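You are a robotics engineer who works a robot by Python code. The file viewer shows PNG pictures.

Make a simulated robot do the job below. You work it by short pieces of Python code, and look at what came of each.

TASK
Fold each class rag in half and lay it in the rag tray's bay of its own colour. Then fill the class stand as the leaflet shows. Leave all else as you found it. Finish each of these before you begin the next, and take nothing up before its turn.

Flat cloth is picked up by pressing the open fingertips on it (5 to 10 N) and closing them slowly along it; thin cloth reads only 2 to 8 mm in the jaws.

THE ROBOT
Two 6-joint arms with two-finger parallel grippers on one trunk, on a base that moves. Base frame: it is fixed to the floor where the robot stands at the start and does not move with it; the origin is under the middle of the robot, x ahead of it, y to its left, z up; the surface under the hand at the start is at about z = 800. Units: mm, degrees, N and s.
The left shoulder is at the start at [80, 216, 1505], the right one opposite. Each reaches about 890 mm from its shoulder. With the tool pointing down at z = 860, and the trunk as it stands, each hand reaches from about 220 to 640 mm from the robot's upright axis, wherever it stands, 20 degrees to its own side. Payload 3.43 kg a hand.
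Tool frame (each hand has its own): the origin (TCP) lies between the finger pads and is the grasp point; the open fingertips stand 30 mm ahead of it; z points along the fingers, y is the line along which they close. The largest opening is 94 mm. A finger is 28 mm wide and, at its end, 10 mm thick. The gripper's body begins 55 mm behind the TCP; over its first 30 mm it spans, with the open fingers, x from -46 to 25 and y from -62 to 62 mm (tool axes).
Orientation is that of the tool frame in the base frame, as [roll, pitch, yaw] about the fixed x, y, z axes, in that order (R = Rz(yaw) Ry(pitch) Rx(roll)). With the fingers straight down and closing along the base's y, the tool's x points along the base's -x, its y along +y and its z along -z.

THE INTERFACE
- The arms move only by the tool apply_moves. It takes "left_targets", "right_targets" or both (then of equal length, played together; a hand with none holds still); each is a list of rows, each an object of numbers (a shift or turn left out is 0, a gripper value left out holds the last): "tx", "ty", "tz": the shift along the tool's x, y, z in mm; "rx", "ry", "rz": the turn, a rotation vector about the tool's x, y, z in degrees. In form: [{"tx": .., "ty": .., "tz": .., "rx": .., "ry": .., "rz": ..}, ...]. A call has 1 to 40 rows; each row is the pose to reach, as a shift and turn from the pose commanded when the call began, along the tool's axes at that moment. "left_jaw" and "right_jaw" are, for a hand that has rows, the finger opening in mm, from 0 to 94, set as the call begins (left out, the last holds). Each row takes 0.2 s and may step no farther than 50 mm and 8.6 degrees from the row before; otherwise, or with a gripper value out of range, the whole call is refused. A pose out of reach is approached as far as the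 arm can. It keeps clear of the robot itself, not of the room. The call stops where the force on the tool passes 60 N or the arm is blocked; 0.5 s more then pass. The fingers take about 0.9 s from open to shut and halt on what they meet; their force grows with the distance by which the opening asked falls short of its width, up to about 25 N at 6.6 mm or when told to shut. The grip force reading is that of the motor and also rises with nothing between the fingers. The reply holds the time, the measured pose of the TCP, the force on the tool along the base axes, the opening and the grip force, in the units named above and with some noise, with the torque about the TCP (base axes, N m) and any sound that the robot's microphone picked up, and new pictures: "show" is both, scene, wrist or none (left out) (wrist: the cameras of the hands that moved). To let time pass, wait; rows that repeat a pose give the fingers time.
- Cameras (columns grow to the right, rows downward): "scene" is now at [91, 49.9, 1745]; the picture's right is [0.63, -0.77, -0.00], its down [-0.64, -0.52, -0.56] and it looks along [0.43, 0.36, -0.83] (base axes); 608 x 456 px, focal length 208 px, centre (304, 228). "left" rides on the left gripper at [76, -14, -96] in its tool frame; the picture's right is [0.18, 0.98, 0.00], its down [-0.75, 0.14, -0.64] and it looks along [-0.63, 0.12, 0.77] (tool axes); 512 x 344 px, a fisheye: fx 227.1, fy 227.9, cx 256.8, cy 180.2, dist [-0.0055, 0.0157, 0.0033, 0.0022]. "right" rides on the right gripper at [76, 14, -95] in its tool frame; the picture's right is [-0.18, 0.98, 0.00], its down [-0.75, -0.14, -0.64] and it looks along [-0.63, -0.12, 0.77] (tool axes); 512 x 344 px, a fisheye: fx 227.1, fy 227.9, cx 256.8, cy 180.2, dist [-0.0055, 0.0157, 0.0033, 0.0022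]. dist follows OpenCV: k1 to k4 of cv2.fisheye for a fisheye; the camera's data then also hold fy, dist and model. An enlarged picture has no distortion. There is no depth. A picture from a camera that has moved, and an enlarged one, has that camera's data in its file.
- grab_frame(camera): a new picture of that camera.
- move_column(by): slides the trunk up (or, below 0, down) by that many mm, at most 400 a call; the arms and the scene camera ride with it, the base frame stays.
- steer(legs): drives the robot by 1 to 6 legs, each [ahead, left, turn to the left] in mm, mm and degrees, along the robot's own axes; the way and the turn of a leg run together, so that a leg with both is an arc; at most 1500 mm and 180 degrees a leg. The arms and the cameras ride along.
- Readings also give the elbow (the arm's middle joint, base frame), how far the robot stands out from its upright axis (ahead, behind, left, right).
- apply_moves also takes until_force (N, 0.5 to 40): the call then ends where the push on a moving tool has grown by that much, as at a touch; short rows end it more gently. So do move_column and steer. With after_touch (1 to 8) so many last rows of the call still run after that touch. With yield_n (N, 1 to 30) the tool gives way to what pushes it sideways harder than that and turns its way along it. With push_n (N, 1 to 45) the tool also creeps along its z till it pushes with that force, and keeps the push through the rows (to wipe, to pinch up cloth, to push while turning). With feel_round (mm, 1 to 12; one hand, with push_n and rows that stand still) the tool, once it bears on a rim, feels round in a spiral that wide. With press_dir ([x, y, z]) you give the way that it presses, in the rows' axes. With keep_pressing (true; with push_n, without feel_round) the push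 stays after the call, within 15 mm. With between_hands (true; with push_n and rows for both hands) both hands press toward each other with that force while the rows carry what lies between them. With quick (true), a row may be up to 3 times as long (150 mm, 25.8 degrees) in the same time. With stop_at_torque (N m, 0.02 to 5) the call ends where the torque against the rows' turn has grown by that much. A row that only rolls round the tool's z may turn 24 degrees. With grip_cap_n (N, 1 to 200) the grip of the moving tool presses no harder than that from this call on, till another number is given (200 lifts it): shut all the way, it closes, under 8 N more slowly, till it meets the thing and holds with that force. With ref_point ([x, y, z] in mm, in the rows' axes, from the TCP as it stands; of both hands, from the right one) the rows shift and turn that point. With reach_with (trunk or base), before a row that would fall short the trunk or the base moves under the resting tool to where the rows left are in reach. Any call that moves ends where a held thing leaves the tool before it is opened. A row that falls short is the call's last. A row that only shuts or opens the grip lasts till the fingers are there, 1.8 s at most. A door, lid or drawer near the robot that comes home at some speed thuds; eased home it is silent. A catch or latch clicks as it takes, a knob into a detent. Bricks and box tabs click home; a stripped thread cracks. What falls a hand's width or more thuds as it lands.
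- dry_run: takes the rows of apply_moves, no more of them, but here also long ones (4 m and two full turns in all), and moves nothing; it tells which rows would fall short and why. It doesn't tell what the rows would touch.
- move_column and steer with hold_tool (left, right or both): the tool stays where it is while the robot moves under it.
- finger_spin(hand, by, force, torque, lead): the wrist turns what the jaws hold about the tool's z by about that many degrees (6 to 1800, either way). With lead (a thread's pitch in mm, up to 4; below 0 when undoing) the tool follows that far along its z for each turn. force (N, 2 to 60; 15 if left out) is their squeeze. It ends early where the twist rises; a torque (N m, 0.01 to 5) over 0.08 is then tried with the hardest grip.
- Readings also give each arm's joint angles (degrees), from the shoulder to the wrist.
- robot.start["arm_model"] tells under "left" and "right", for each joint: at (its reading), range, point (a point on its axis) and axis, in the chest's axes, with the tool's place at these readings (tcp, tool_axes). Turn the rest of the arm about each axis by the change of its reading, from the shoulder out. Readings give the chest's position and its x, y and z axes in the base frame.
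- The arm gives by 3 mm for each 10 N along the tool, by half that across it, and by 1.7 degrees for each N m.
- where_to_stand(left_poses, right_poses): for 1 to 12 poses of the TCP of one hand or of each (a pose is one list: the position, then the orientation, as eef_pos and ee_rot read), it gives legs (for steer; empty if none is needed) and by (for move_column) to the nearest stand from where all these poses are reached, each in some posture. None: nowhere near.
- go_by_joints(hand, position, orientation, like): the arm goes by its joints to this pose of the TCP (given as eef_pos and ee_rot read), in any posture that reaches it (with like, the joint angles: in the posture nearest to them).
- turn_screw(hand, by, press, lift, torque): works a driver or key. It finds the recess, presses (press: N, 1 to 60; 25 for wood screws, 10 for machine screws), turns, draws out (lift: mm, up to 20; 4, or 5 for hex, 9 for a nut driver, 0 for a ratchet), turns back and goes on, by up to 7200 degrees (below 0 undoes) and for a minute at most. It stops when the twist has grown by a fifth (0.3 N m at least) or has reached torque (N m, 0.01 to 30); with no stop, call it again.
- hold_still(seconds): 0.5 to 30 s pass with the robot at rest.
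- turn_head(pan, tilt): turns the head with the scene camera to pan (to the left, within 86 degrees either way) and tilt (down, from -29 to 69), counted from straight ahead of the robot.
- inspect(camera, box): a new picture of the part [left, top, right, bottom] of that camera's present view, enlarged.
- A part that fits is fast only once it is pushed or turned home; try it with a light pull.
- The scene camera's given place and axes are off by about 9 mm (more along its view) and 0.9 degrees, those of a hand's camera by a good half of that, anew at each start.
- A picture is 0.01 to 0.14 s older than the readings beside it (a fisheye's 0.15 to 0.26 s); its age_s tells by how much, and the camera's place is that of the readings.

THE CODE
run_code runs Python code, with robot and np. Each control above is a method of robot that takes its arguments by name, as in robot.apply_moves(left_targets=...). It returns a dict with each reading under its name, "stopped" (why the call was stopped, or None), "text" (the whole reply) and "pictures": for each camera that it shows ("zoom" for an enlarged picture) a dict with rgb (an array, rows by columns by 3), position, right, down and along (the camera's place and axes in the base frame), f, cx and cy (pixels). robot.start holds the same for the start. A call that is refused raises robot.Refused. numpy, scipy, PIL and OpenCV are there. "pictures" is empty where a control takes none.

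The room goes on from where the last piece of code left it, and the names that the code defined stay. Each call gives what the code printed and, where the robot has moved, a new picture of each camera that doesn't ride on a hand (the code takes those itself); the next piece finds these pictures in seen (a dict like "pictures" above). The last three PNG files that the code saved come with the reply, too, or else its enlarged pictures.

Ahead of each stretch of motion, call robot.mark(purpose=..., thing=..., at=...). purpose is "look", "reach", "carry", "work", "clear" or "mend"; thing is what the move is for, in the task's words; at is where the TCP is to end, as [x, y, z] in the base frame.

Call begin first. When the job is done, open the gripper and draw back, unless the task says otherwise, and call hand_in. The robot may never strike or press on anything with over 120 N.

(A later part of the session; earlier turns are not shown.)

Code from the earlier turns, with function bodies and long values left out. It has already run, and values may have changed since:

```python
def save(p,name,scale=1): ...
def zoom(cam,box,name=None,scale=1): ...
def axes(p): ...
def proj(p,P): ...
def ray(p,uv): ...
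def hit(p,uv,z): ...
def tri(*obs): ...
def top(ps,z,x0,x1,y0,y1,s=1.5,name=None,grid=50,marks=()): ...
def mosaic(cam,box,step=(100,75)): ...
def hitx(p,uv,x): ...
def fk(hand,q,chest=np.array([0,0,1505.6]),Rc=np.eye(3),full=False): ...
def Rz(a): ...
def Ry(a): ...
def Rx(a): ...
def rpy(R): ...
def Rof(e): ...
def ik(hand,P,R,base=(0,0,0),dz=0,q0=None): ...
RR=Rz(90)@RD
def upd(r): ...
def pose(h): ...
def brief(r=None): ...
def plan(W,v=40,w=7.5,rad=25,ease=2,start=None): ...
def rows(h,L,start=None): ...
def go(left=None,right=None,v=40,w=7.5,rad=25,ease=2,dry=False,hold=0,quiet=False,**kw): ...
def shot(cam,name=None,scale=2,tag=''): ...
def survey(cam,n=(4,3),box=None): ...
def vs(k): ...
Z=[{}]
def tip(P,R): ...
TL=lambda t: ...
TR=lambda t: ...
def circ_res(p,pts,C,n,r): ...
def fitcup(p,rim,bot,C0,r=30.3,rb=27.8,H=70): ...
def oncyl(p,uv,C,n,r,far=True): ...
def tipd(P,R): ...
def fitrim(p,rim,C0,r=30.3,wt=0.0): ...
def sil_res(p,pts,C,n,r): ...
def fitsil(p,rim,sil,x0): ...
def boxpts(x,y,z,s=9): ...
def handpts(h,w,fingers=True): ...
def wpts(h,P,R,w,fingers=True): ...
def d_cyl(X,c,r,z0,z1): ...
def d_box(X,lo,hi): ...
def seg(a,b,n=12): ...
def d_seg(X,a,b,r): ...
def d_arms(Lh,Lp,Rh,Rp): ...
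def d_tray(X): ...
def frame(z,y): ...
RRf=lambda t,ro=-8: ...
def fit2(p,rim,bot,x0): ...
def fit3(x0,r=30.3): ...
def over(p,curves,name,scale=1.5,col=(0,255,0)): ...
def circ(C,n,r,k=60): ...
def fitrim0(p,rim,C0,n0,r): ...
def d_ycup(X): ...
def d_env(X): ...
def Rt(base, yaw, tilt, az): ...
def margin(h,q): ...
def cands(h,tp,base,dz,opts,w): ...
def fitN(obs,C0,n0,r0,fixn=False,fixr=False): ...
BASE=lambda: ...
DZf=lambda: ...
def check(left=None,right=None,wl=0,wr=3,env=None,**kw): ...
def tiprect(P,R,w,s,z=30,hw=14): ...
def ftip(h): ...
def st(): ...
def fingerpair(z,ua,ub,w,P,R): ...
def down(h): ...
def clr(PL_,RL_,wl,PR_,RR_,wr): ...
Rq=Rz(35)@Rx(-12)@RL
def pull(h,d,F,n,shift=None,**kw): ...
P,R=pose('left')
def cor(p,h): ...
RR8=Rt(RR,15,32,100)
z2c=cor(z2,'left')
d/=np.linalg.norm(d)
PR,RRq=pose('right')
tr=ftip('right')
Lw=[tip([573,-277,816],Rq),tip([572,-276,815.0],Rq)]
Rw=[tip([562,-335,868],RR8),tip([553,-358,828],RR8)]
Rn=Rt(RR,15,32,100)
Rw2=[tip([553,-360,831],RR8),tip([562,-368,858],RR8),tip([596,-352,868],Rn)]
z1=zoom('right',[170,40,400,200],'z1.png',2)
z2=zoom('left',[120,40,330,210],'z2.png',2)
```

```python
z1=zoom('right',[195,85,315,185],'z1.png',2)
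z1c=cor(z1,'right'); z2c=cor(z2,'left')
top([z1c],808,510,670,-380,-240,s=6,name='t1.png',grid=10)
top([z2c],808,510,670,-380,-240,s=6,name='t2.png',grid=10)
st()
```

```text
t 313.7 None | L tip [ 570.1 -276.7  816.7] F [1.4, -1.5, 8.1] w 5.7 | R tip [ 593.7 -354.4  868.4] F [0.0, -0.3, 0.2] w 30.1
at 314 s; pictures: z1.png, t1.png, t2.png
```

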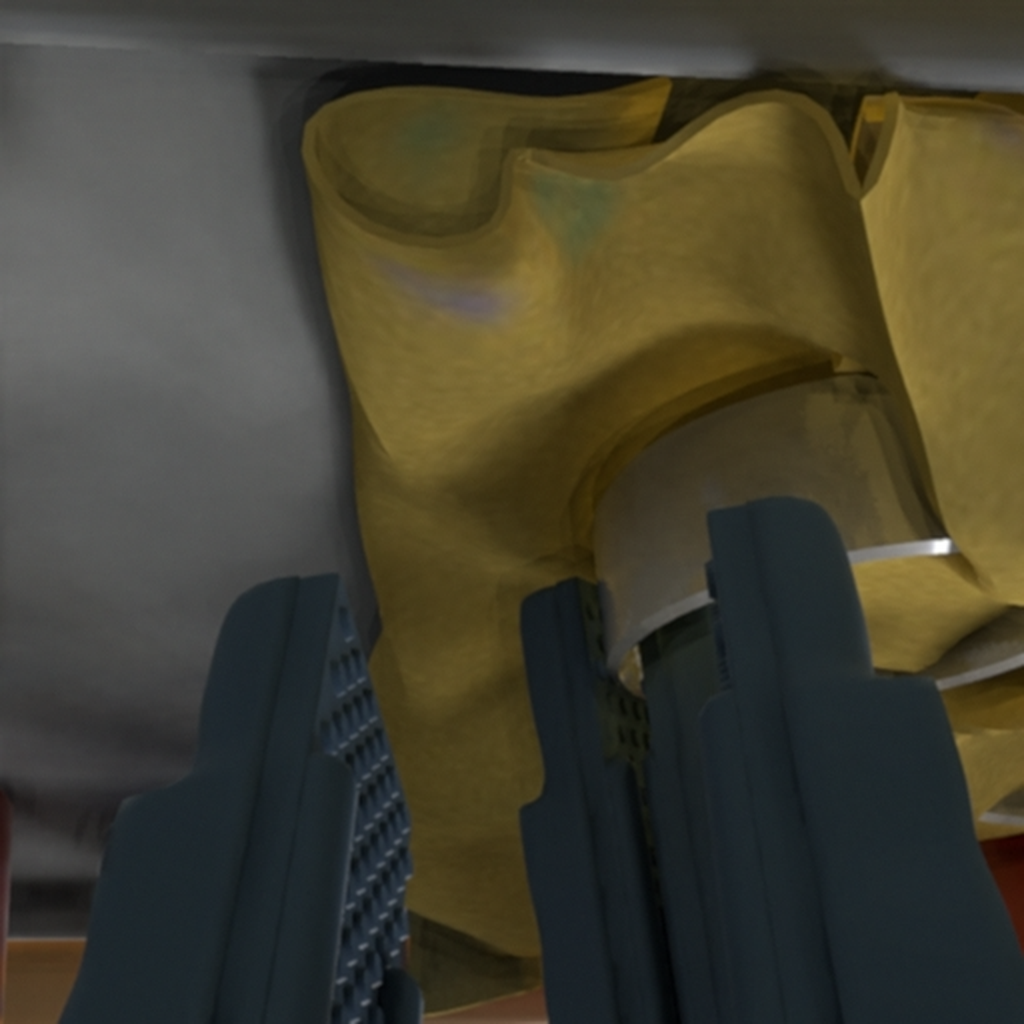

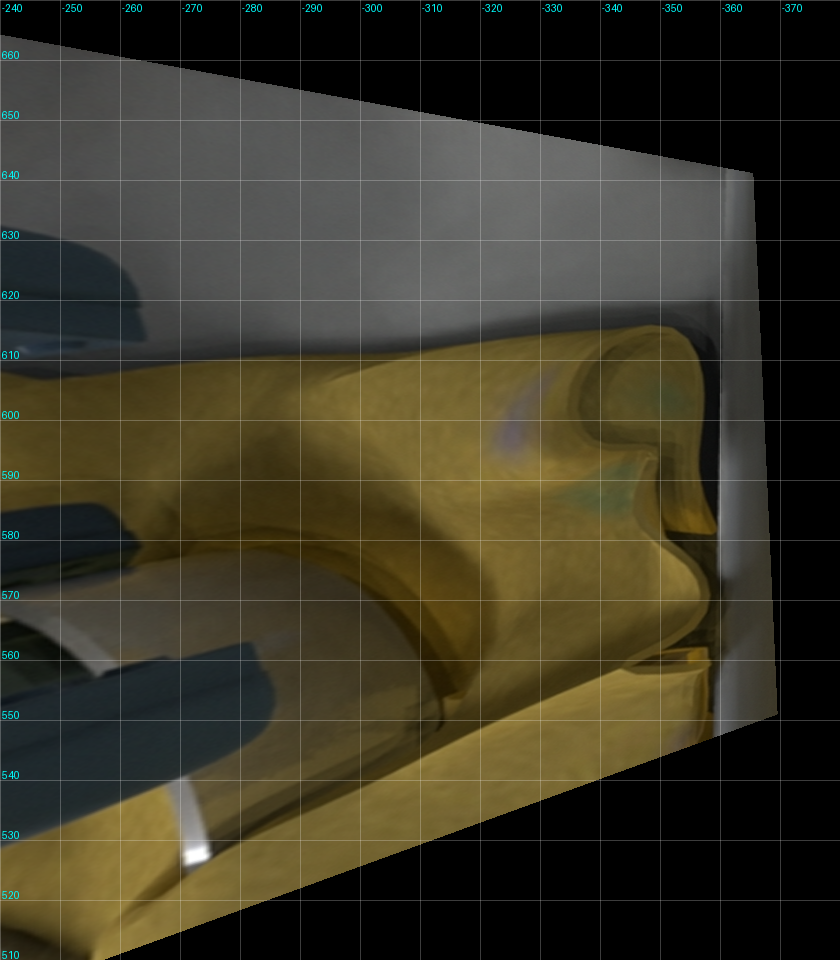

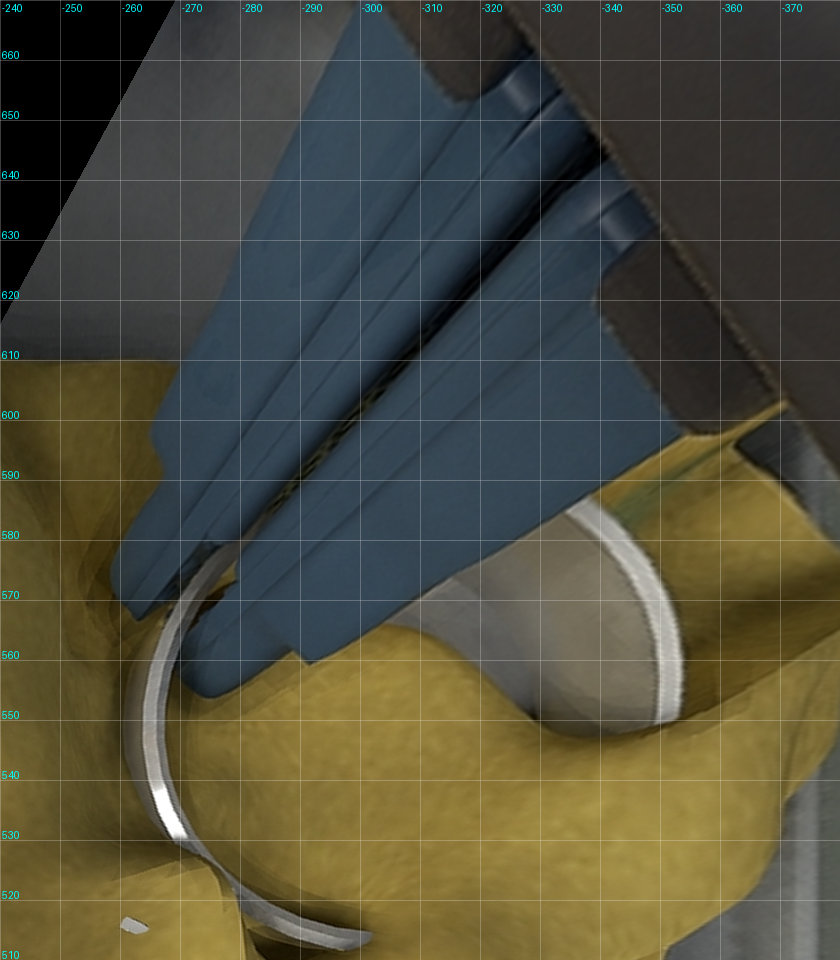

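```python
PL,RLq=pose('left')
for yaw in (15,0,-15,-30):
  for tl_,az in ((15,100),(22,100),(28,100),(22,120),(22,80),(28,120)):
    R=Rt(RR,yaw,tl_,az); P,_=tip([602,-335,803.5+14*np.sin(np.radians(tl_))+2],R)
    P2,_=tip([635,-348,825],R)
    a=ik('right',P,R,BASE(),DZf()); b=ik('right',P2,R,BASE(),DZf())
    print(yaw,tl_,az,'clr',np.round(clr(PL,RLq,6,P,R,40),0),'y',np.round(R[:,1],2),np.round(a[0]) if a else None, np.round(a[1],1), np.round(b[0]),np.round(b[1],1))
```

```text
Traceback (most recent call last):
  File "code165", line 7, in <module>
    print(yaw,tl_,az,'clr',np.round(clr(PL,RLq,6,P,R,40),0),'y',np.round(R[:,1],2),np.round(a[0]) if a else None, np.round(a[1],1), np.round(b[0]),np.round(b[1],1))
                           ~~~~~~~~^^^^^^^^^^^^^^^^^^^^^^^^
TypeError: loop of ufunc does not support argument 0 of type dict which has no callable rint method
at 314 s; pictures: none, as the robot has not moved
```

```python
print(clr(PL,RLq,6,P,R,40)); print(ik('right',P,R,BASE(),DZf()))
for yaw in (15,0,-15,-30):
  for tl_,az in ((15,100),(22,100),(28,100),(22,120),(22,80),(28,120)):
    R=Rt(RR,yaw,tl_,az); P,_=tip([602,-335,803.5+14*np.sin(np.radians(tl_))+2],R)
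    P2,_=tip([635,-348,825],R)
    a=ik('right',P,R,BASE(),DZf()); b=ik('right',P2,R,BASE(),DZf())
    print(yaw,tl_,az,'clr',clr(PL,RLq,6,P,R,40),'y',np.round(R[:,1],2),[np.round(x,0) for x in b])
```

```text
, 1044.],
       [ 664., -401.,  979.]])]
15 22 80 clr {'ik': (0, 0), 'elbow': (52, 64), 'env': (45, 11), 'arms': 14, 'zmin': (814, 801)} y [-1.  -0.2 -0.2] [array([   7.,   33.,    0.,   55.,   22.,  -87., -113.]), np.float64(0.0), array([[  80., -365., 1475.],
       [  80., -365., 1373.],
       [ 138., -373., 1282.],
       [ 306., -394., 1089.],
       [ 406., -407., 1049.],
       [ 620., -435., 1043.],
       [ 624., -409.,  978.]])]
15 28 120 clr {'ik': (0, 0), 'elbow': (52, 24), 'env': (45, 4), 'arms': 31, 'zmin': (814, 802)} y [-0.9 -0.3  0.1] [array([   7.,   55.,    0.,   12.,   22.,  -84., -117.]), np.float64(16.0), array([[  80., -365., 1475.],
       [  80., -365., 1373.],
       [ 168., -376., 1311.],
       [ 396., -405., 1196.],
       [ 475., -416., 1123.],
       [ 673., -441., 1041.],
       [ 658., -413.,  978.]])]
0 15 100 clr {'ik': (0, 0), 'elbow': (52, 58), 'env': (45, 9), 'arms': 9, 'zmin': (814, 804)} y [-1. -0.  0.] [array([  4.,  38.,   0.,  48.,  15., -90., -95.]), np.float64(0.0), array([[  80., -365., 1475.],
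       [  80., -365., 1373.],
       [ 147., -370., 1288.],
       [ 332., -384., 1111.],
       [ 431., -392., 1067.],
       [ 646., -408., 1052.],
       [ 642., -390.,  984.]])]
0 22 100 clr {'ik': (0, 0), 'elbow': (52, 53), 'env': (45, 9), 'arms': 18, 'zmin': (814, 804)} y [-1.  -0.   0.1] [array([  7.,  41.,   0.,  41.,  21., -89., -99.]), np.float64(0.0), array([[  80., -365., 1475.],
       [  80., -365., 1373.],
       [ 150., -374., 1291.],
       [ 343., -397., 1124.],
       [ 438., -409., 1073.],
       [ 650., -435., 1043.],
       [ 646., -409.,  978.]])]
0 28 100 clr {'ik': (0, 0), 'elbow': (52, 48), 'env': (45, 9), 'arms': 28, 'zmin': (814, 803)} y [-1.  -0.   0.1] [array([   9.,   45.,    0.,   32.,   26.,  -87., -103.]), np.float64(0.0), array([[  80., -365., 1475.],
       [  80., -365., 1373.],
       [ 155., -377., 1296.],
       [ 357., -409., 1142.],
       [ 447., -424., 1082.],
       [ 654., -457., 1032.],
       [ 648., -424.,  971.]])]
0 22 120 clr {'ik': (0, 0), 'elbow': (52, 40), 'env': (45, 6), 'arms': 21, 'zmin': (814, 801)} y [-1.  -0.   0.2] [array([   6.,   55.,    0.,   12.,   18.,  -81., -100.]), np.float64(2.0), array([[  80., -365., 1475.],
       [  80., -365., 1373.],
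       [ 169., -374., 1311.],
       [ 398., -396., 1198.],
       [ 477., -404., 1125.],
       [ 676., -424., 1044.],
       [ 664., -401.,  979.]])]
0 22 80 clr {'ik': (0, 0), 'elbow': (52, 64), 'env': (45, 14), 'arms': 11, 'zmin': (814, 804)} y [-1.   0.  -0.1] [array([  7.,  33.,   0.,  55.,  22., -87., -98.]), np.float64(0.0), array([[  80., -365., 1475.],
       [  80., -365., 1373.],
       [ 138., -373., 1282.],
       [ 306., -394., 1089.],
       [ 406., -407., 1049.],
       [ 620., -435., 1043.],
       [ 624., -409.,  978.]])]
0 28 120 clr {'ik': (0, 0), 'elbow': (52, 24), 'env': (45, 5), 'arms': 30, 'zmin': (814, 799)} y [-1.  -0.1  0.2] [array([   7.,   55.,    0.,   12.,   22.,  -84., -102.]), np.float64(16.0), array([[  80., -365., 1475.],
       [  80., -365., 1373.],
       [ 168., -376., 1311.],
       [ 396., -405., 1196.],
       [ 475., -416., 1123.],
       [ 673., -441., 1041.],
       [ 658., -413.,  978.]])]
-15 15 100 clr {'ik': (0, 0), 'elbow': (52, 58), 'env': (45, 7), 'arms': 12, 'zmin': (814, 803)} y [-1.   0.2  0.1] [array([  4.,  38.,   0.,  48.,  15., -90., -80.]), np.float64(0.0), array([[  80., -365., 1475.],
       [  80., -365., 1373.],
       [ 147., -370., 1288.],
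       [ 332., -384., 1111.],
       [ 431., -392., 1067.],
       [ 646., -408., 1052.],
       [ 642., -390.,  984.]])]
-15 22 100 clr {'ik': (0, 0), 'elbow': (52, 53), 'env': (45, 7), 'arms': 22, 'zmin': (814, 801)} y [-1.   0.2  0.2] [array([  7.,  41.,   0.,  41.,  21., -89., -84.]), np.float64(0.0), array([[  80., -365., 1475.],
       [  80., -365., 1373.],
       [ 150., -374., 1291.],
       [ 343., -397., 1124.],
       [ 438., -409., 1073.],
       [ 650., -435., 1043.],
       [ 646., -409.,  978.]])]
-15 28 100 clr {'ik': (0, 0), 'elbow': (52, 48), 'env': (45, 7), 'arms': 24, 'zmin': (814, 800)} y [-1.   0.2  0.2] [array([  9.,  45.,   0.,  32.,  26., -87., -88.]), np.float64(0.0), array([[  80., -365., 1475.],
       [  80., -365., 1373.],
       [ 155., -377., 1296.],
       [ 357., -409., 1142.],
       [ 447., -424., 1082.],
       [ 654., -457., 1032.],
       [ 648., -424.,  971.]])]
-15 22 120 clr {'ik': (0, 0), 'elbow': (52, 40), 'env': (45, 4), 'arms': 15, 'zmin': (814, 799)} y [-0.9  0.2  0.3] [array([  6.,  55.,   0.,  12.,  18., -81., -85.]), np.float64(2.0), array([[  80., -365., 1475.],
       [  80., -365., 1373.],
       [ 169., -374., 1311.],
       [ 398., -396., 1198.],
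       [ 477., -404., 1125.],
       [ 676., -424., 1044.],
       [ 664., -401.,  979.]])]
-15 22 80 clr {'ik': (0, 0), 'elbow': (52, 64), 'env': (45, 13), 'arms': 15, 'zmin': (814, 805)} y [-1.   0.2  0. ] [array([  7.,  33.,   0.,  55.,  22., -87., -83.]), np.float64(0.0), array([[  80., -365., 1475.],
       [  80., -365., 1373.],
       [ 138., -373., 1282.],
       [ 306., -394., 1089.],
       [ 406., -407., 1049.],
       [ 620., -435., 1043.],
       [ 624., -409.,  978.]])]
-15 28 120 clr {'ik': (0, 0), 'elbow': (52, 24), 'env': (45, 3), 'arms': 23, 'zmin': (814, 797)} y [-0.9  0.2  0.3] [array([  7.,  55.,   0.,  12.,  22., -84., -87.]), np.float64(16.0), array([[  80., -365., 1475.],
       [  80., -365., 1373.],
       [ 168., -376., 1311.],
       [ 396., -405., 1196.],
       [ 475., -416., 1123.],
       [ 673., -441., 1041.],
       [ 658., -413.,  978.]])]
-30 15 100 clr {'ik': (0, 0), 'elbow': (52, 58), 'env': (45, 7), 'arms': 3, 'zmin': (814, 801)} y [-0.9  0.5  0.2] [array([  4.,  38.,   0.,  48.,  15., -90., -65.]), np.float64(0.0), array([[  80., -365., 1475.],
       [  80., -365., 1373.],
       [ 147., -370., 1288.],
       [ 332., -384., 1111.],
       [ 431., -392., 1067.],
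       [ 646., -408., 1052.],
       [ 642., -390.,  984.]])]
-30 22 100 clr {'ik': (0, 0), 'elbow': (52, 53), 'env': (45, 7), 'arms': 9, 'zmin': (814, 800)} y [-0.9  0.5  0.2] [array([  7.,  41.,   0.,  41.,  21., -89., -69.]), np.float64(0.0), array([[  80., -365., 1475.],
       [  80., -365., 1373.],
       [ 150., -374., 1291.],
       [ 343., -397., 1124.],
       [ 438., -409., 1073.],
       [ 650., -435., 1043.],
       [ 646., -409.,  978.]])]
-30 28 100 clr {'ik': (0, 0), 'elbow': (52, 48), 'env': (45, 8), 'arms': 16, 'zmin': (814, 798)} y [-0.8  0.4  0.3] [array([  9.,  45.,   0.,  32.,  26., -87., -73.]), np.float64(0.0), array([[  80., -365., 1475.],
       [  80., -365., 1373.],
       [ 155., -377., 1296.],
       [ 357., -409., 1142.],
       [ 447., -424., 1082.],
       [ 654., -457., 1032.],
       [ 648., -424.,  971.]])]
-30 22 120 clr {'ik': (0, 0), 'elbow': (52, 40), 'env': (45, 5), 'arms': 8, 'zmin': (814, 798)} y [-0.8  0.5  0.3] [array([  6.,  55.,   0.,  12.,  18., -81., -70.]), np.float64(2.0), array([[  80., -365., 1475.],
       [  80., -365., 1373.],
       [ 169., -374., 1311.],
       [ 398., -396., 1198.],
       [ 477., -404., 1125.],
       [ 676., -424., 1044.],
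       [ 664., -401.,  979.]])]
-30 22 80 clr {'ik': (0, 0), 'elbow': (52, 64), 'env': (45, 11), 'arms': 16, 'zmin': (814, 802)} y [-0.9  0.5  0.1] [array([  7.,  33.,   0.,  55.,  22., -87., -68.]), np.float64(0.0), array([[  80., -365., 1475.],
       [  80., -365., 1373.],
       [ 138., -373., 1282.],
       [ 306., -394., 1089.],
       [ 406., -407., 1049.],
       [ 620., -435., 1043.],
       [ 624., -409.,  978.]])]
-30 28 120 clr {'ik': (0, 0), 'elbow': (52, 24), 'env': (45, 5), 'arms': 17, 'zmin': (814, 797)} y [-0.8  0.4  0.4] [array([  7.,  55.,   0.,  12.,  22., -84., -72.]), np.float64(16.0), array([[  80., -365., 1475.],
       [  80., -365., 1373.],
       [ 168., -376., 1311.],
       [ 396., -405., 1196.],
       [ 475., -416., 1123.],
       [ 673., -441., 1041.],
       [ 658., -413.,  978.]])]
at 314 s; pictures: none, as the robot has not moved
```

```python
RR9=Rt(RR,0,21,90)
Rw=[tip([602,-340,840],RR9),tip([602,-335,816],RR9)]
Lw=[tip([572,-276,816.5],Rq),tip([572,-276,817.5],Rq)]
print(check(Lw,Rw,6,40,v=14)[-1])
robot.mark(purpose='reach',thing='yellow rag, far-right corner',at=[float(v) for v in tip([602,-335,809],RR9)[0]])
r=go(left=Lw,right=Rw,v=14,ease=1,right_jaw=40,rad=12)
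r=upd(robot.apply_moves(right_targets=Z*5,push_n=6,press_dir=down('right'))); st()
r=upd(robot.apply_moves(right_targets=Z*2,right_jaw=0,grip_cap_n=7,push_n=5,press_dir=down('right'))); st()
z1=zoom('right',[195,85,315,185],'z1.png',2); z3=zoom('scene',[385,280,475,360],'z3.png',1.7)
```

```text
rows 7 min envL,envR,arms,-ikL,-ikR [44. 14. 13. -0. -0.] at [4 6 6 0 5]
[43.8 13.6 13.4 -0.  -0. ]
t 315.1 stopped: None chest [  -0.6 -149.4 1372.9]
  left [ 566.6 -269.7  846.2] [179.9  11.6 124.9] F [-0.5 -1.1  8.6] w 5.7 g 23.0 q [-33.  35.  53.   4. -77. -23.]
  right [ 603.1 -345.6  843.4] [-179.9   20.6  -89.8] F [-0.3 -1.1 -0.5] w 39.9 g 0.1 q [  6.  29.  60.  20. -92. -96.]
  > left joints allow a turn about the tool's z of: [150.0, -190.0]
  > right joints allow a turn about the tool's z of: [260.0, -70.0]
t 316.3 None | L tip [ 570.  -274.4  816.9] F [-0.2, -1.0, 6.7] w 5.7 | R tip [ 602.  -334.9  812.3] F [0.3, 0.6, 6.2] w 39.9
t 319.3 None | L tip [ 570.1 -274.4  817. ] F [0.3, -1.4, 7.5] w 5.7 | R tip [ 602.2 -334.5  812.5] F [0.0, 0.9, 5.8] w 10.7
at 319 s; pictures: scene, z1.png, z3.png
```

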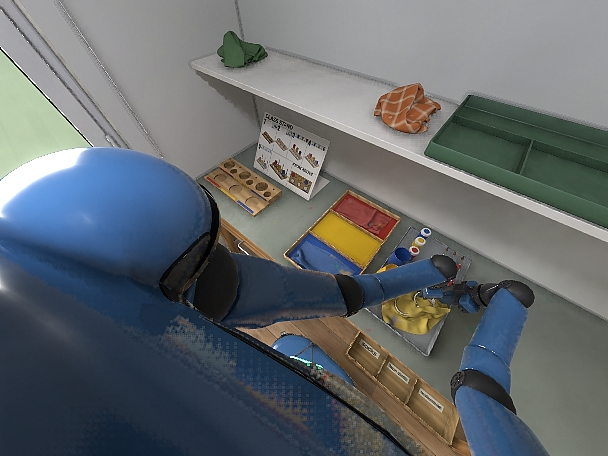

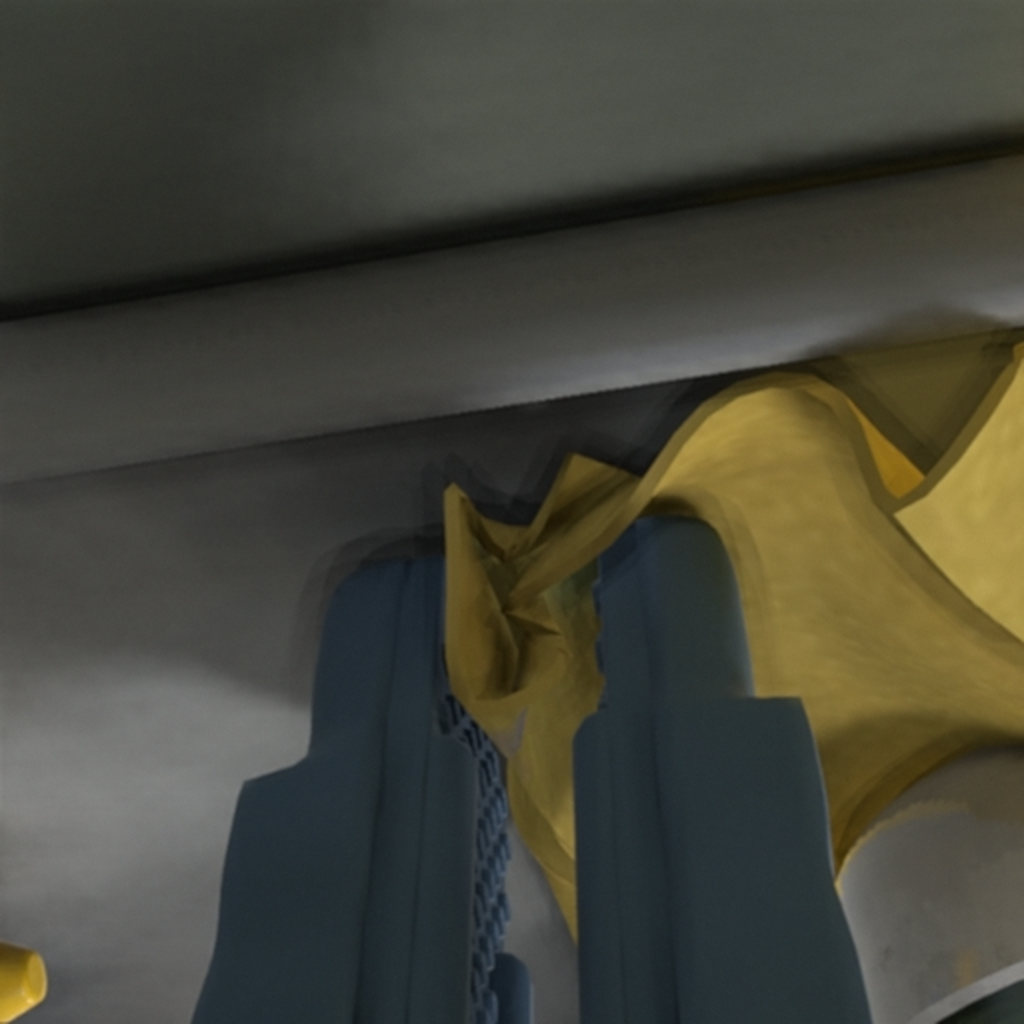

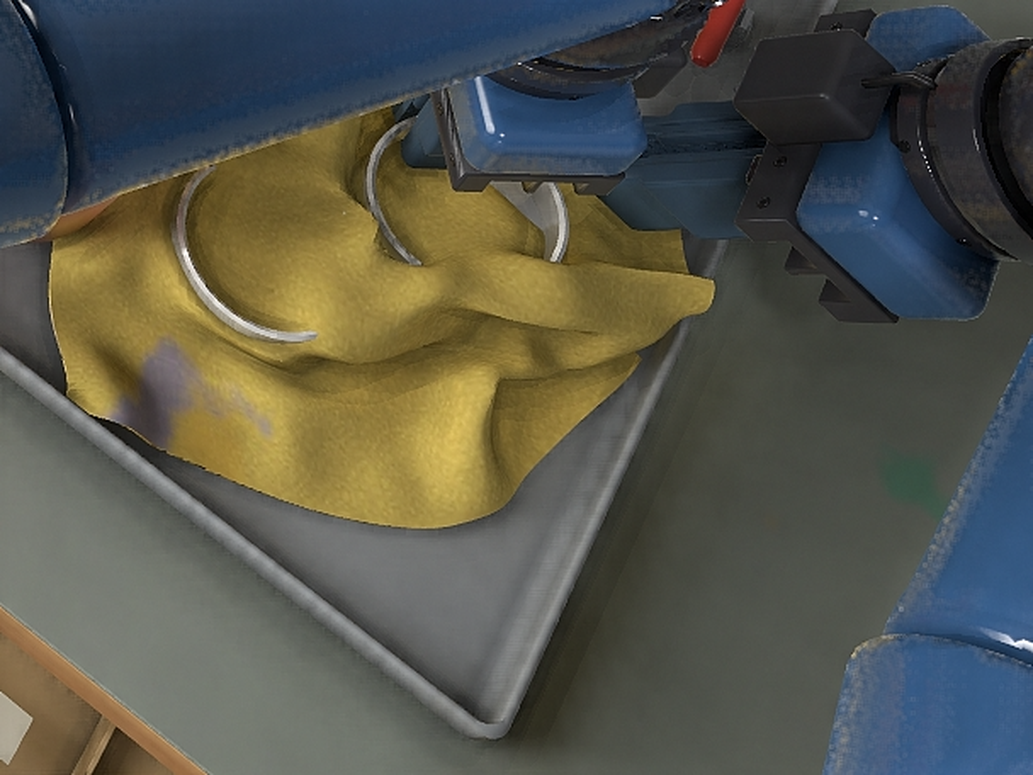

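```python
PL,RLq=pose('left'); PR,RRq=pose('right')
tl=ftip('left'); tr=ftip('right')
robot.mark(purpose='mend',thing='yellow rag caught under a dish',at=[float(v) for v in tip(tr+np.array([38,-12,6]),RRq)[0]])
r=go(left=[tip(tl+np.array([0,0,3.2]),RLq)],right=[tip(tr+np.array([1,0,5]),RRq)],v=2,ease=0,right_jaw=0,left_jaw=0,grip_cap_n=20,hold=1)
tr=ftip('right')
r=go(right=[tip(tr+np.array([36,-12,1]),RRq)],v=3,ease=0,until_force=14)
z1=zoom('right',[170,60,370,210],'z1.png',2); z2=zoom('left',[120,40,330,210],'z2.png',2); z3=zoom('scene',[385,280,475,360],'z3.png',1.7)
```

```text
t 320.1 stopped: None chest [  -0.  -149.6 1373. ]
  left [ 567.4 -269.7  847.2] [179.4  11.8 124.9] F [ 2.2 -1.6  1.8] w 5.7 g 23.5 q [-33.  34.  54.   4. -77. -22.]
  right [ 602.  -346.7  841.9] [179.6  20.9 -90.3] F [-2.9  1.4 -0.4] w 3.0 g 25.2 q [  6.  29.  60.  21. -92. -95.]
  > left joints allow a turn about the tool's z of: [150.0, -190.0]
  > right joints allow a turn about the tool's z of: [260.0, -70.0]
t 322.6 stopped: stopped in row 10 (right hand): the force on the tool changed by as much as was asked; the commanded pose now lies on the row's line, as far along as the tool got chest [   0.1 -149.6 1373.1]
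  left [ 571.8 -272.2  848.1] [178.7  13.3 125.6] F [ 5.5 -2.5  1. ] w 5.7 g 23.4 q [-33.  34.  54.   4. -75. -22.]
  right [ 617.8 -349.7  841.8] [179.   21.1 -89.7] F [-5.1  2.5  1.4] w 3.2 g 25.0 q [  6.  33.  53.  21. -90. -97.]
  > right joints allow a turn about the tool's z of: [270.0, -70.0]
  > stopped in row 10 (right hand): the force on the tool changed by as much as was asked; the commanded pose now lies on the row's line, as far along as the tool got
at 323 s; pictures: scene, z1.png, z2.png, z3.png
```

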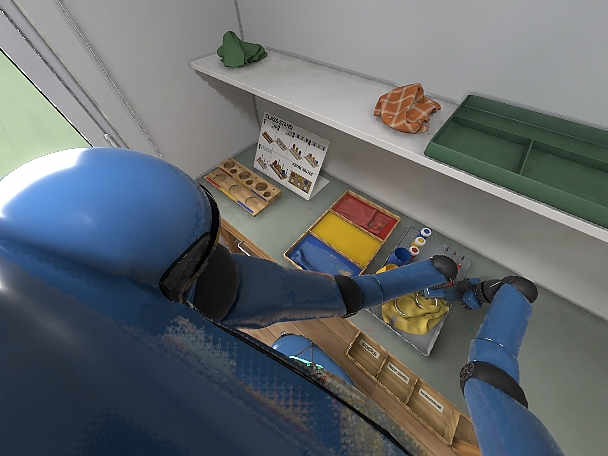

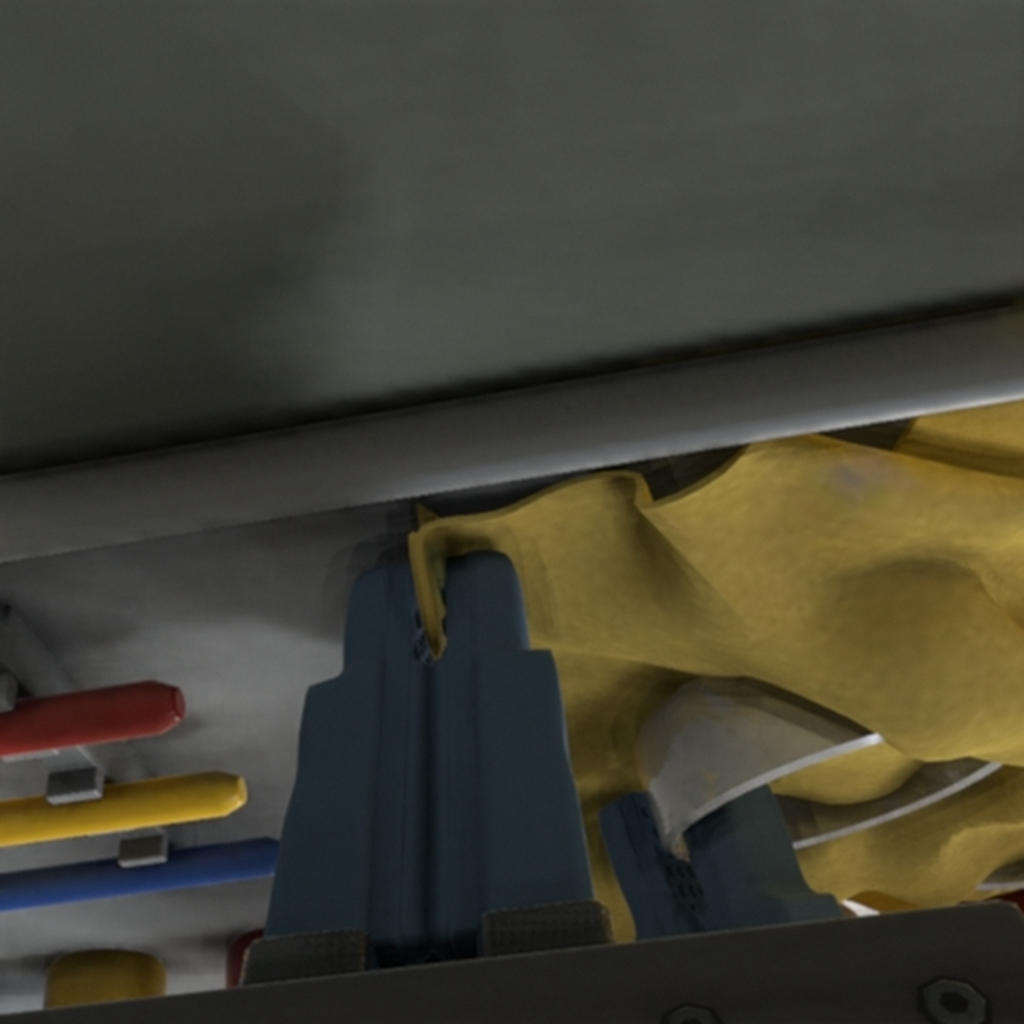

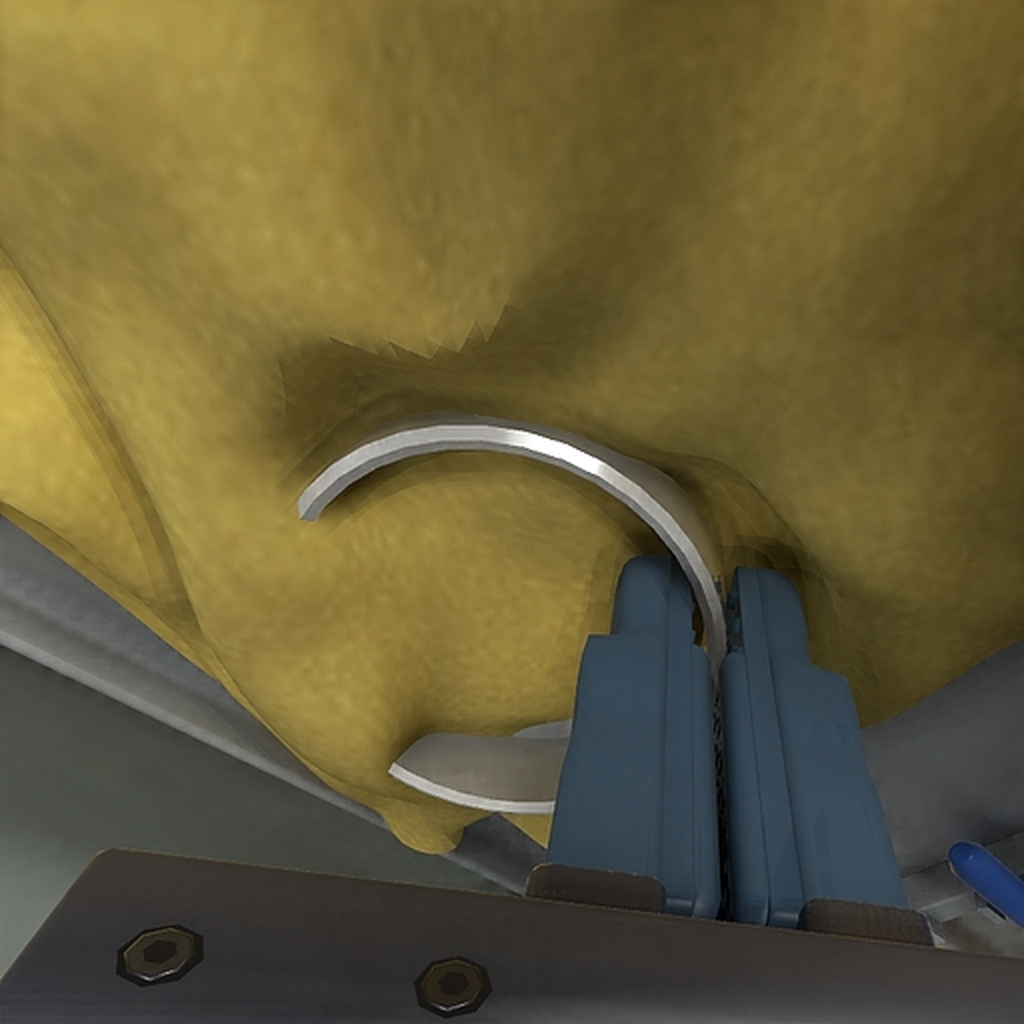

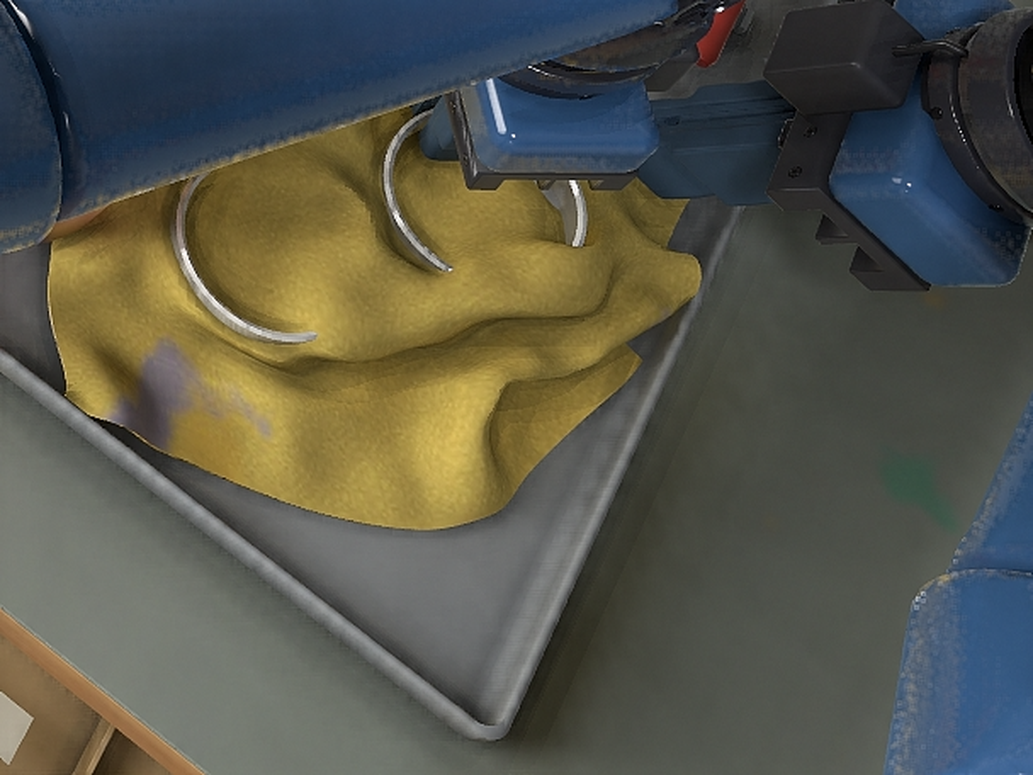

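```python
z2=zoom('left',[190,150,250,200],'z2.png',2); z1=zoom('right',[275,135,365,195],'z1.png',2)
z2c=cor(z2,'left'); z1c=cor(z1,'right')
top([z2c],807,520,620,-360,-270,s=9,name='t1.png',grid=10); st()
```

```text
t 322.6 stopped in row 10 (right hand): the force on the tool changed by as much as was asked; the commanded pose now lies on the row's line, as far along as the tool got | L tip [ 576.4 -277.4  818.9] F [5.5, -2.5, 1.0] w 5.7 | R tip [ 617.2 -338.9  813.8] F [-5.1, 2.5, 1.4] w 3.2
at 323 s; pictures: z2.png, z1.png, t1.png
```

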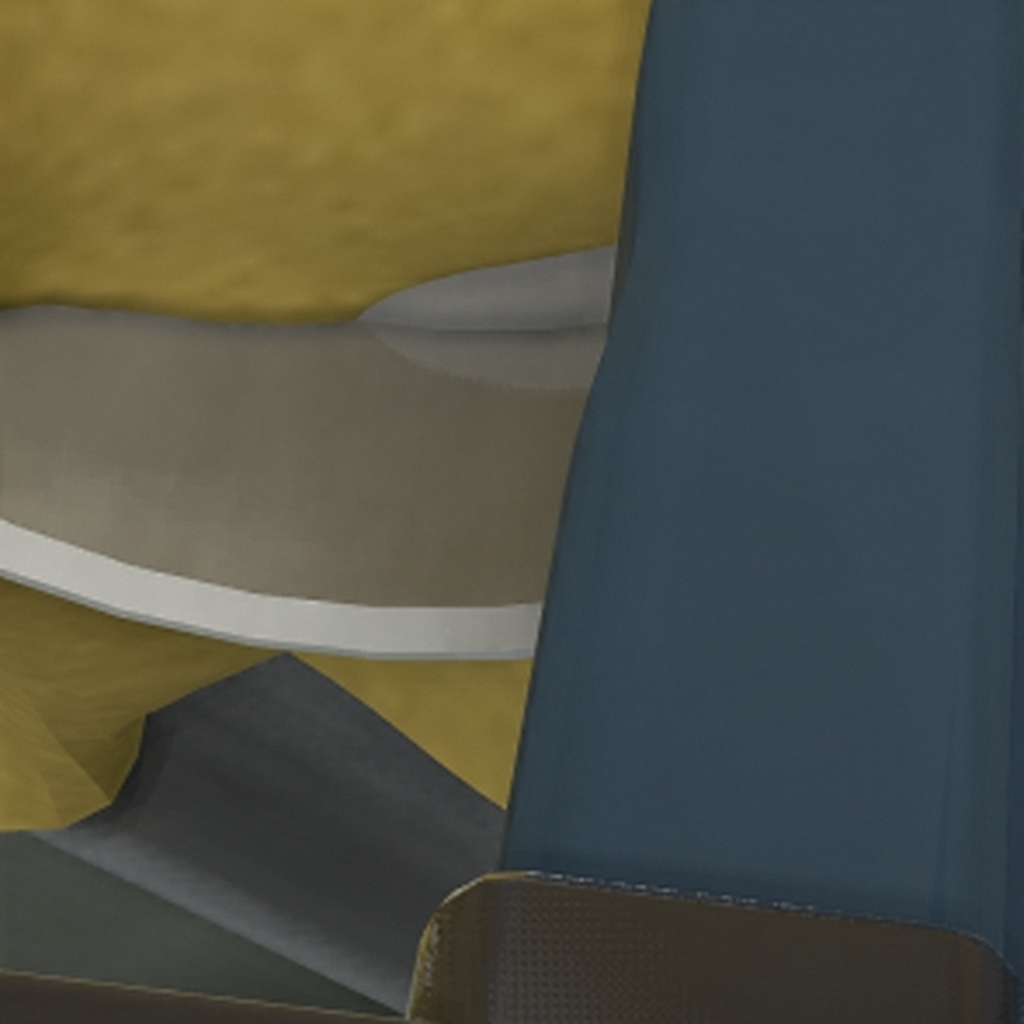

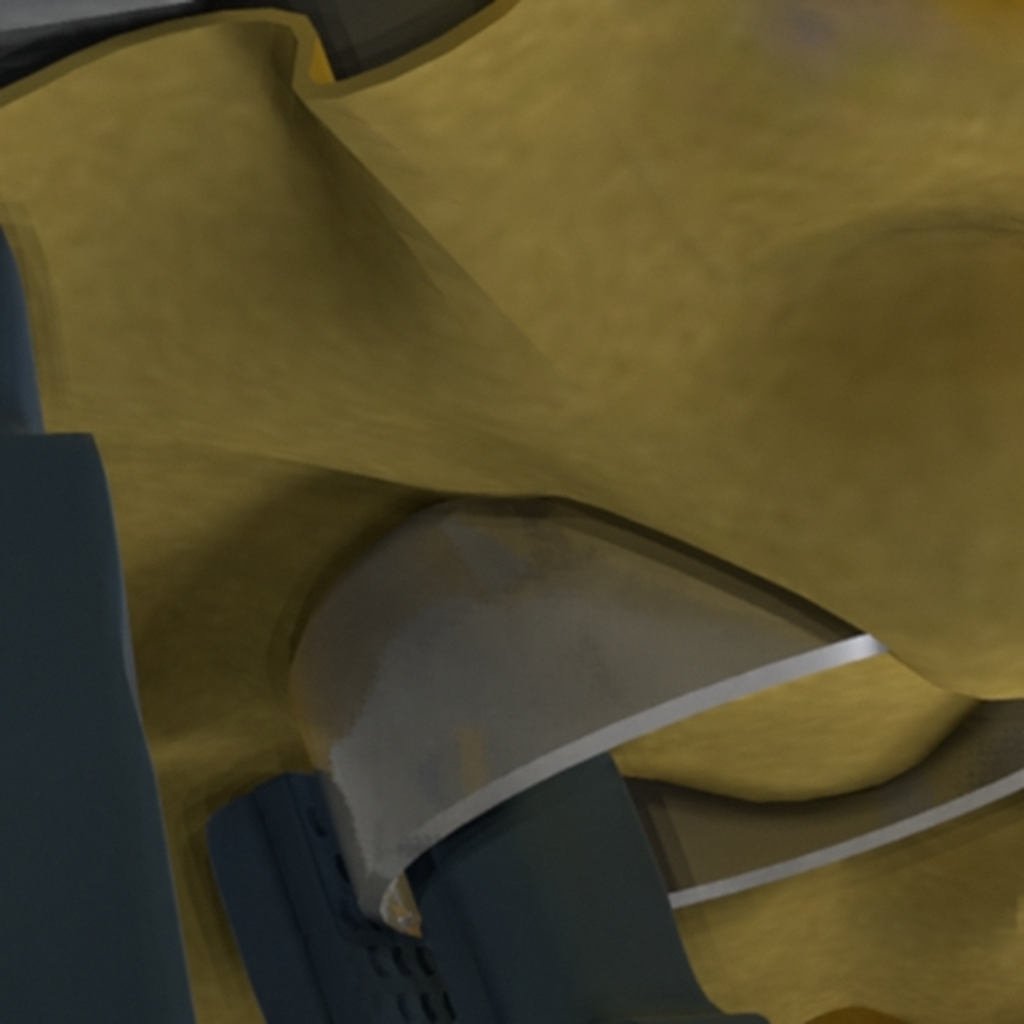

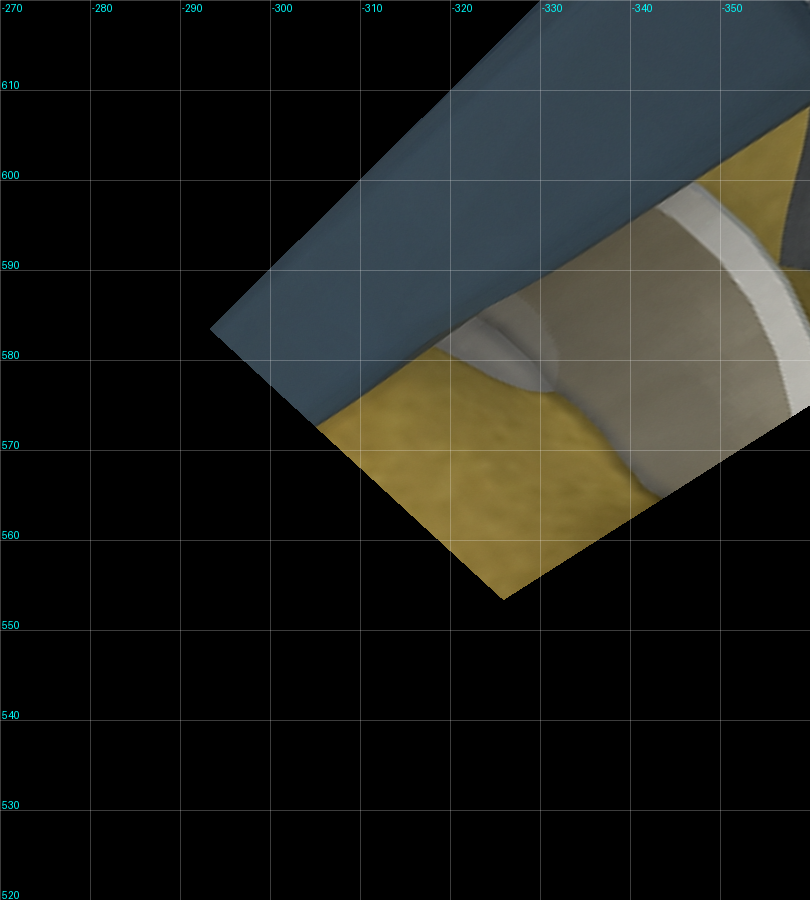

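```python
PL,RLq=pose('left')
for xy in ((626,-315),(632,-300),(636,-288)):
  for yaw,tl_,az in ((0,30,90),(0,38,90),(0,45,90),(0,38,105),(15,38,105),(-10,38,80)):
    R=Rt(RR,yaw,tl_,az); P,_=tip([*xy,803.5+14*np.sin(np.radians(tl_))+5],R)
    c=clr(PL,RLq,6,P,R,3)
    print(xy,yaw,tl_,az,c['arms'],c['ik'],c['elbow'],c['env'],c['zmin'])
```

```text
(626, -315) 0 30 90 23 (0, 0) (54, 46) (45, 5) (815, 808)
(626, -315) 0 38 90 31 (0, 0) (54, 38) (45, 4) (815, 808)
(626, -315) 0 45 90 32 (0, 0) (54, 25) (45, 4) (815, 808)
(626, -315) 0 38 105 32 (0, 11) (54, 12) (45, 2) (815, 807)
(626, -315) 15 38 105 32 (0, 11) (54, 12) (45, -1) (815, 808)
(626, -315) -10 38 80 30 (0, 0) (54, 51) (45, 9) (815, 808)
(632, -300) 0 30 90 14 (0, 0) (54, 44) (45, 1) (815, 808)
(632, -300) 0 38 90 26 (0, 0) (54, 36) (45, -1) (815, 808)
(632, -300) 0 45 90 28 (0, 0) (54, 20) (45, -2) (815, 808)
(632, -300) 0 38 105 27 (0, 14) (54, 12) (45, -4) (815, 807)
(632, -300) 15 38 105 26 (0, 14) (54, 12) (45, -1) (815, 808)
(632, -300) -10 38 80 21 (0, 0) (54, 49) (45, 3) (815, 808)
(636, -288) 0 30 90 7 (0, 0) (54, 43) (45, 1) (815, 808)
(636, -288) 0 38 90 18 (0, 0) (54, 34) (45, -1) (815, 808)
(636, -288) 0 45 90 27 (0, 0) (54, 12) (45, -3) (815, 808)
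(636, -288) 0 38 105 21 (0, 15) (54, 12) (45, -4) (815, 807)
(636, -288) 15 38 105 25 (0, 15) (54, 12) (45, -2) (815, 808)
(636, -288) -10 38 80 12 (0, 0) (54, 48) (45, -1) (815, 808)
at 323 s; pictures: none, as the robot has not moved
```

```python
PL,RLq=pose('left'); PR,RRq=pose('right'); tr=ftip('right')
c=np.array([580,-318,807.]); v=tr-c; h=v.copy(); h[2]=0; rr=np.linalg.norm(v); h/=np.linalg.norm(h)
RR10=Rt(RR,0,33,92)
Rw=[]
for k,e in enumerate((25,42,58,70)):
    R=Rt(RR,0,21+3*(k+1),90.5+0.4*k)
    Rw.append(tip(c+(rr+1)*(np.cos(np.radians(e))*h+np.sin(np.radians(e))*np.array([0,0,1.])),R))
e=np.radians(72); Rw.append(tip(c+(rr+32)*(np.cos(e)*h+np.sin(e)*np.array([0,0,1.])),RR10))
print(rr,[np.round(p+30*R[:,2]) for p,R in Rw])
print(check([(PL,RLq)]*5,Rw,6,3,v=5)[-1])
robot.mark(purpose='mend',thing='yellow rag caught under a dish',at=[float(v) for v in Rw[-1][0]])
r=go(right=Rw,v=4.5,ease=0,rad=6,until_force=8)
z1=zoom('right',[170,60,370,210],'z1.png',2); z2=zoom('left',[120,40,330,210],'z2.png',2); z3=zoom('scene',[385,280,475,360],'z3.png',1.7); st()
```

```text
43.229357732565596 [array([ 615., -338.,  826.]), array([ 609., -334.,  837.]), array([ 600., -329.,  845.]), array([ 593., -325.,  849.]), array([ 600., -329.,  879.])]
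rows 17 min envL,envR,arms,-ikL,-ikR [45. 17. 22. -0. -0.] at [ 0  0 16  0  9]
[44.6 58.9 22.4 -0.  -0. ]
t 326.4 stopped: stopped in row 17 (right hand): the force on the tool changed by as much as was asked; the commanded pose now lies on the row's line, as far along as the tool got chest [   0.5 -149.6 1373.1]
  left [ 572.5 -274.   850.3] [179.   14.2 125.2] F [ 1.  -1.8  1. ] w 5.7 g 22.6 q [-33.  34.  55.   4. -75. -22.]
  right [ 598.6 -343.9  892.9] [-179.9   32.2  -90.2] F [-1.1  1.4 -2.5] w 2.9 g 24.4 q [  10.   28.   67.   32. -100.  -95.]
  > right joints allow a turn about the tool's z of: [260.0, -70.0]
  > stopped in row 17 (right hand): the force on the tool changed by as much as was asked; the commanded pose now lies on the row's line, as far along as the tool got
t 326.4 stopped in row 17 (right hand): the force on the tool changed by as much as was asked; the commanded pose now lies on the row's line, as far along as the tool got | L tip [ 577.2 -279.7  821.2] F [1.0, -1.8, 1.0] w 5.7 | R tip [ 598.7 -327.9  867.5] F [-1.1, 1.4, -2.5] w 2.9
at 326 s; pictures: scene, z1.png, z2.png, z3.png
```

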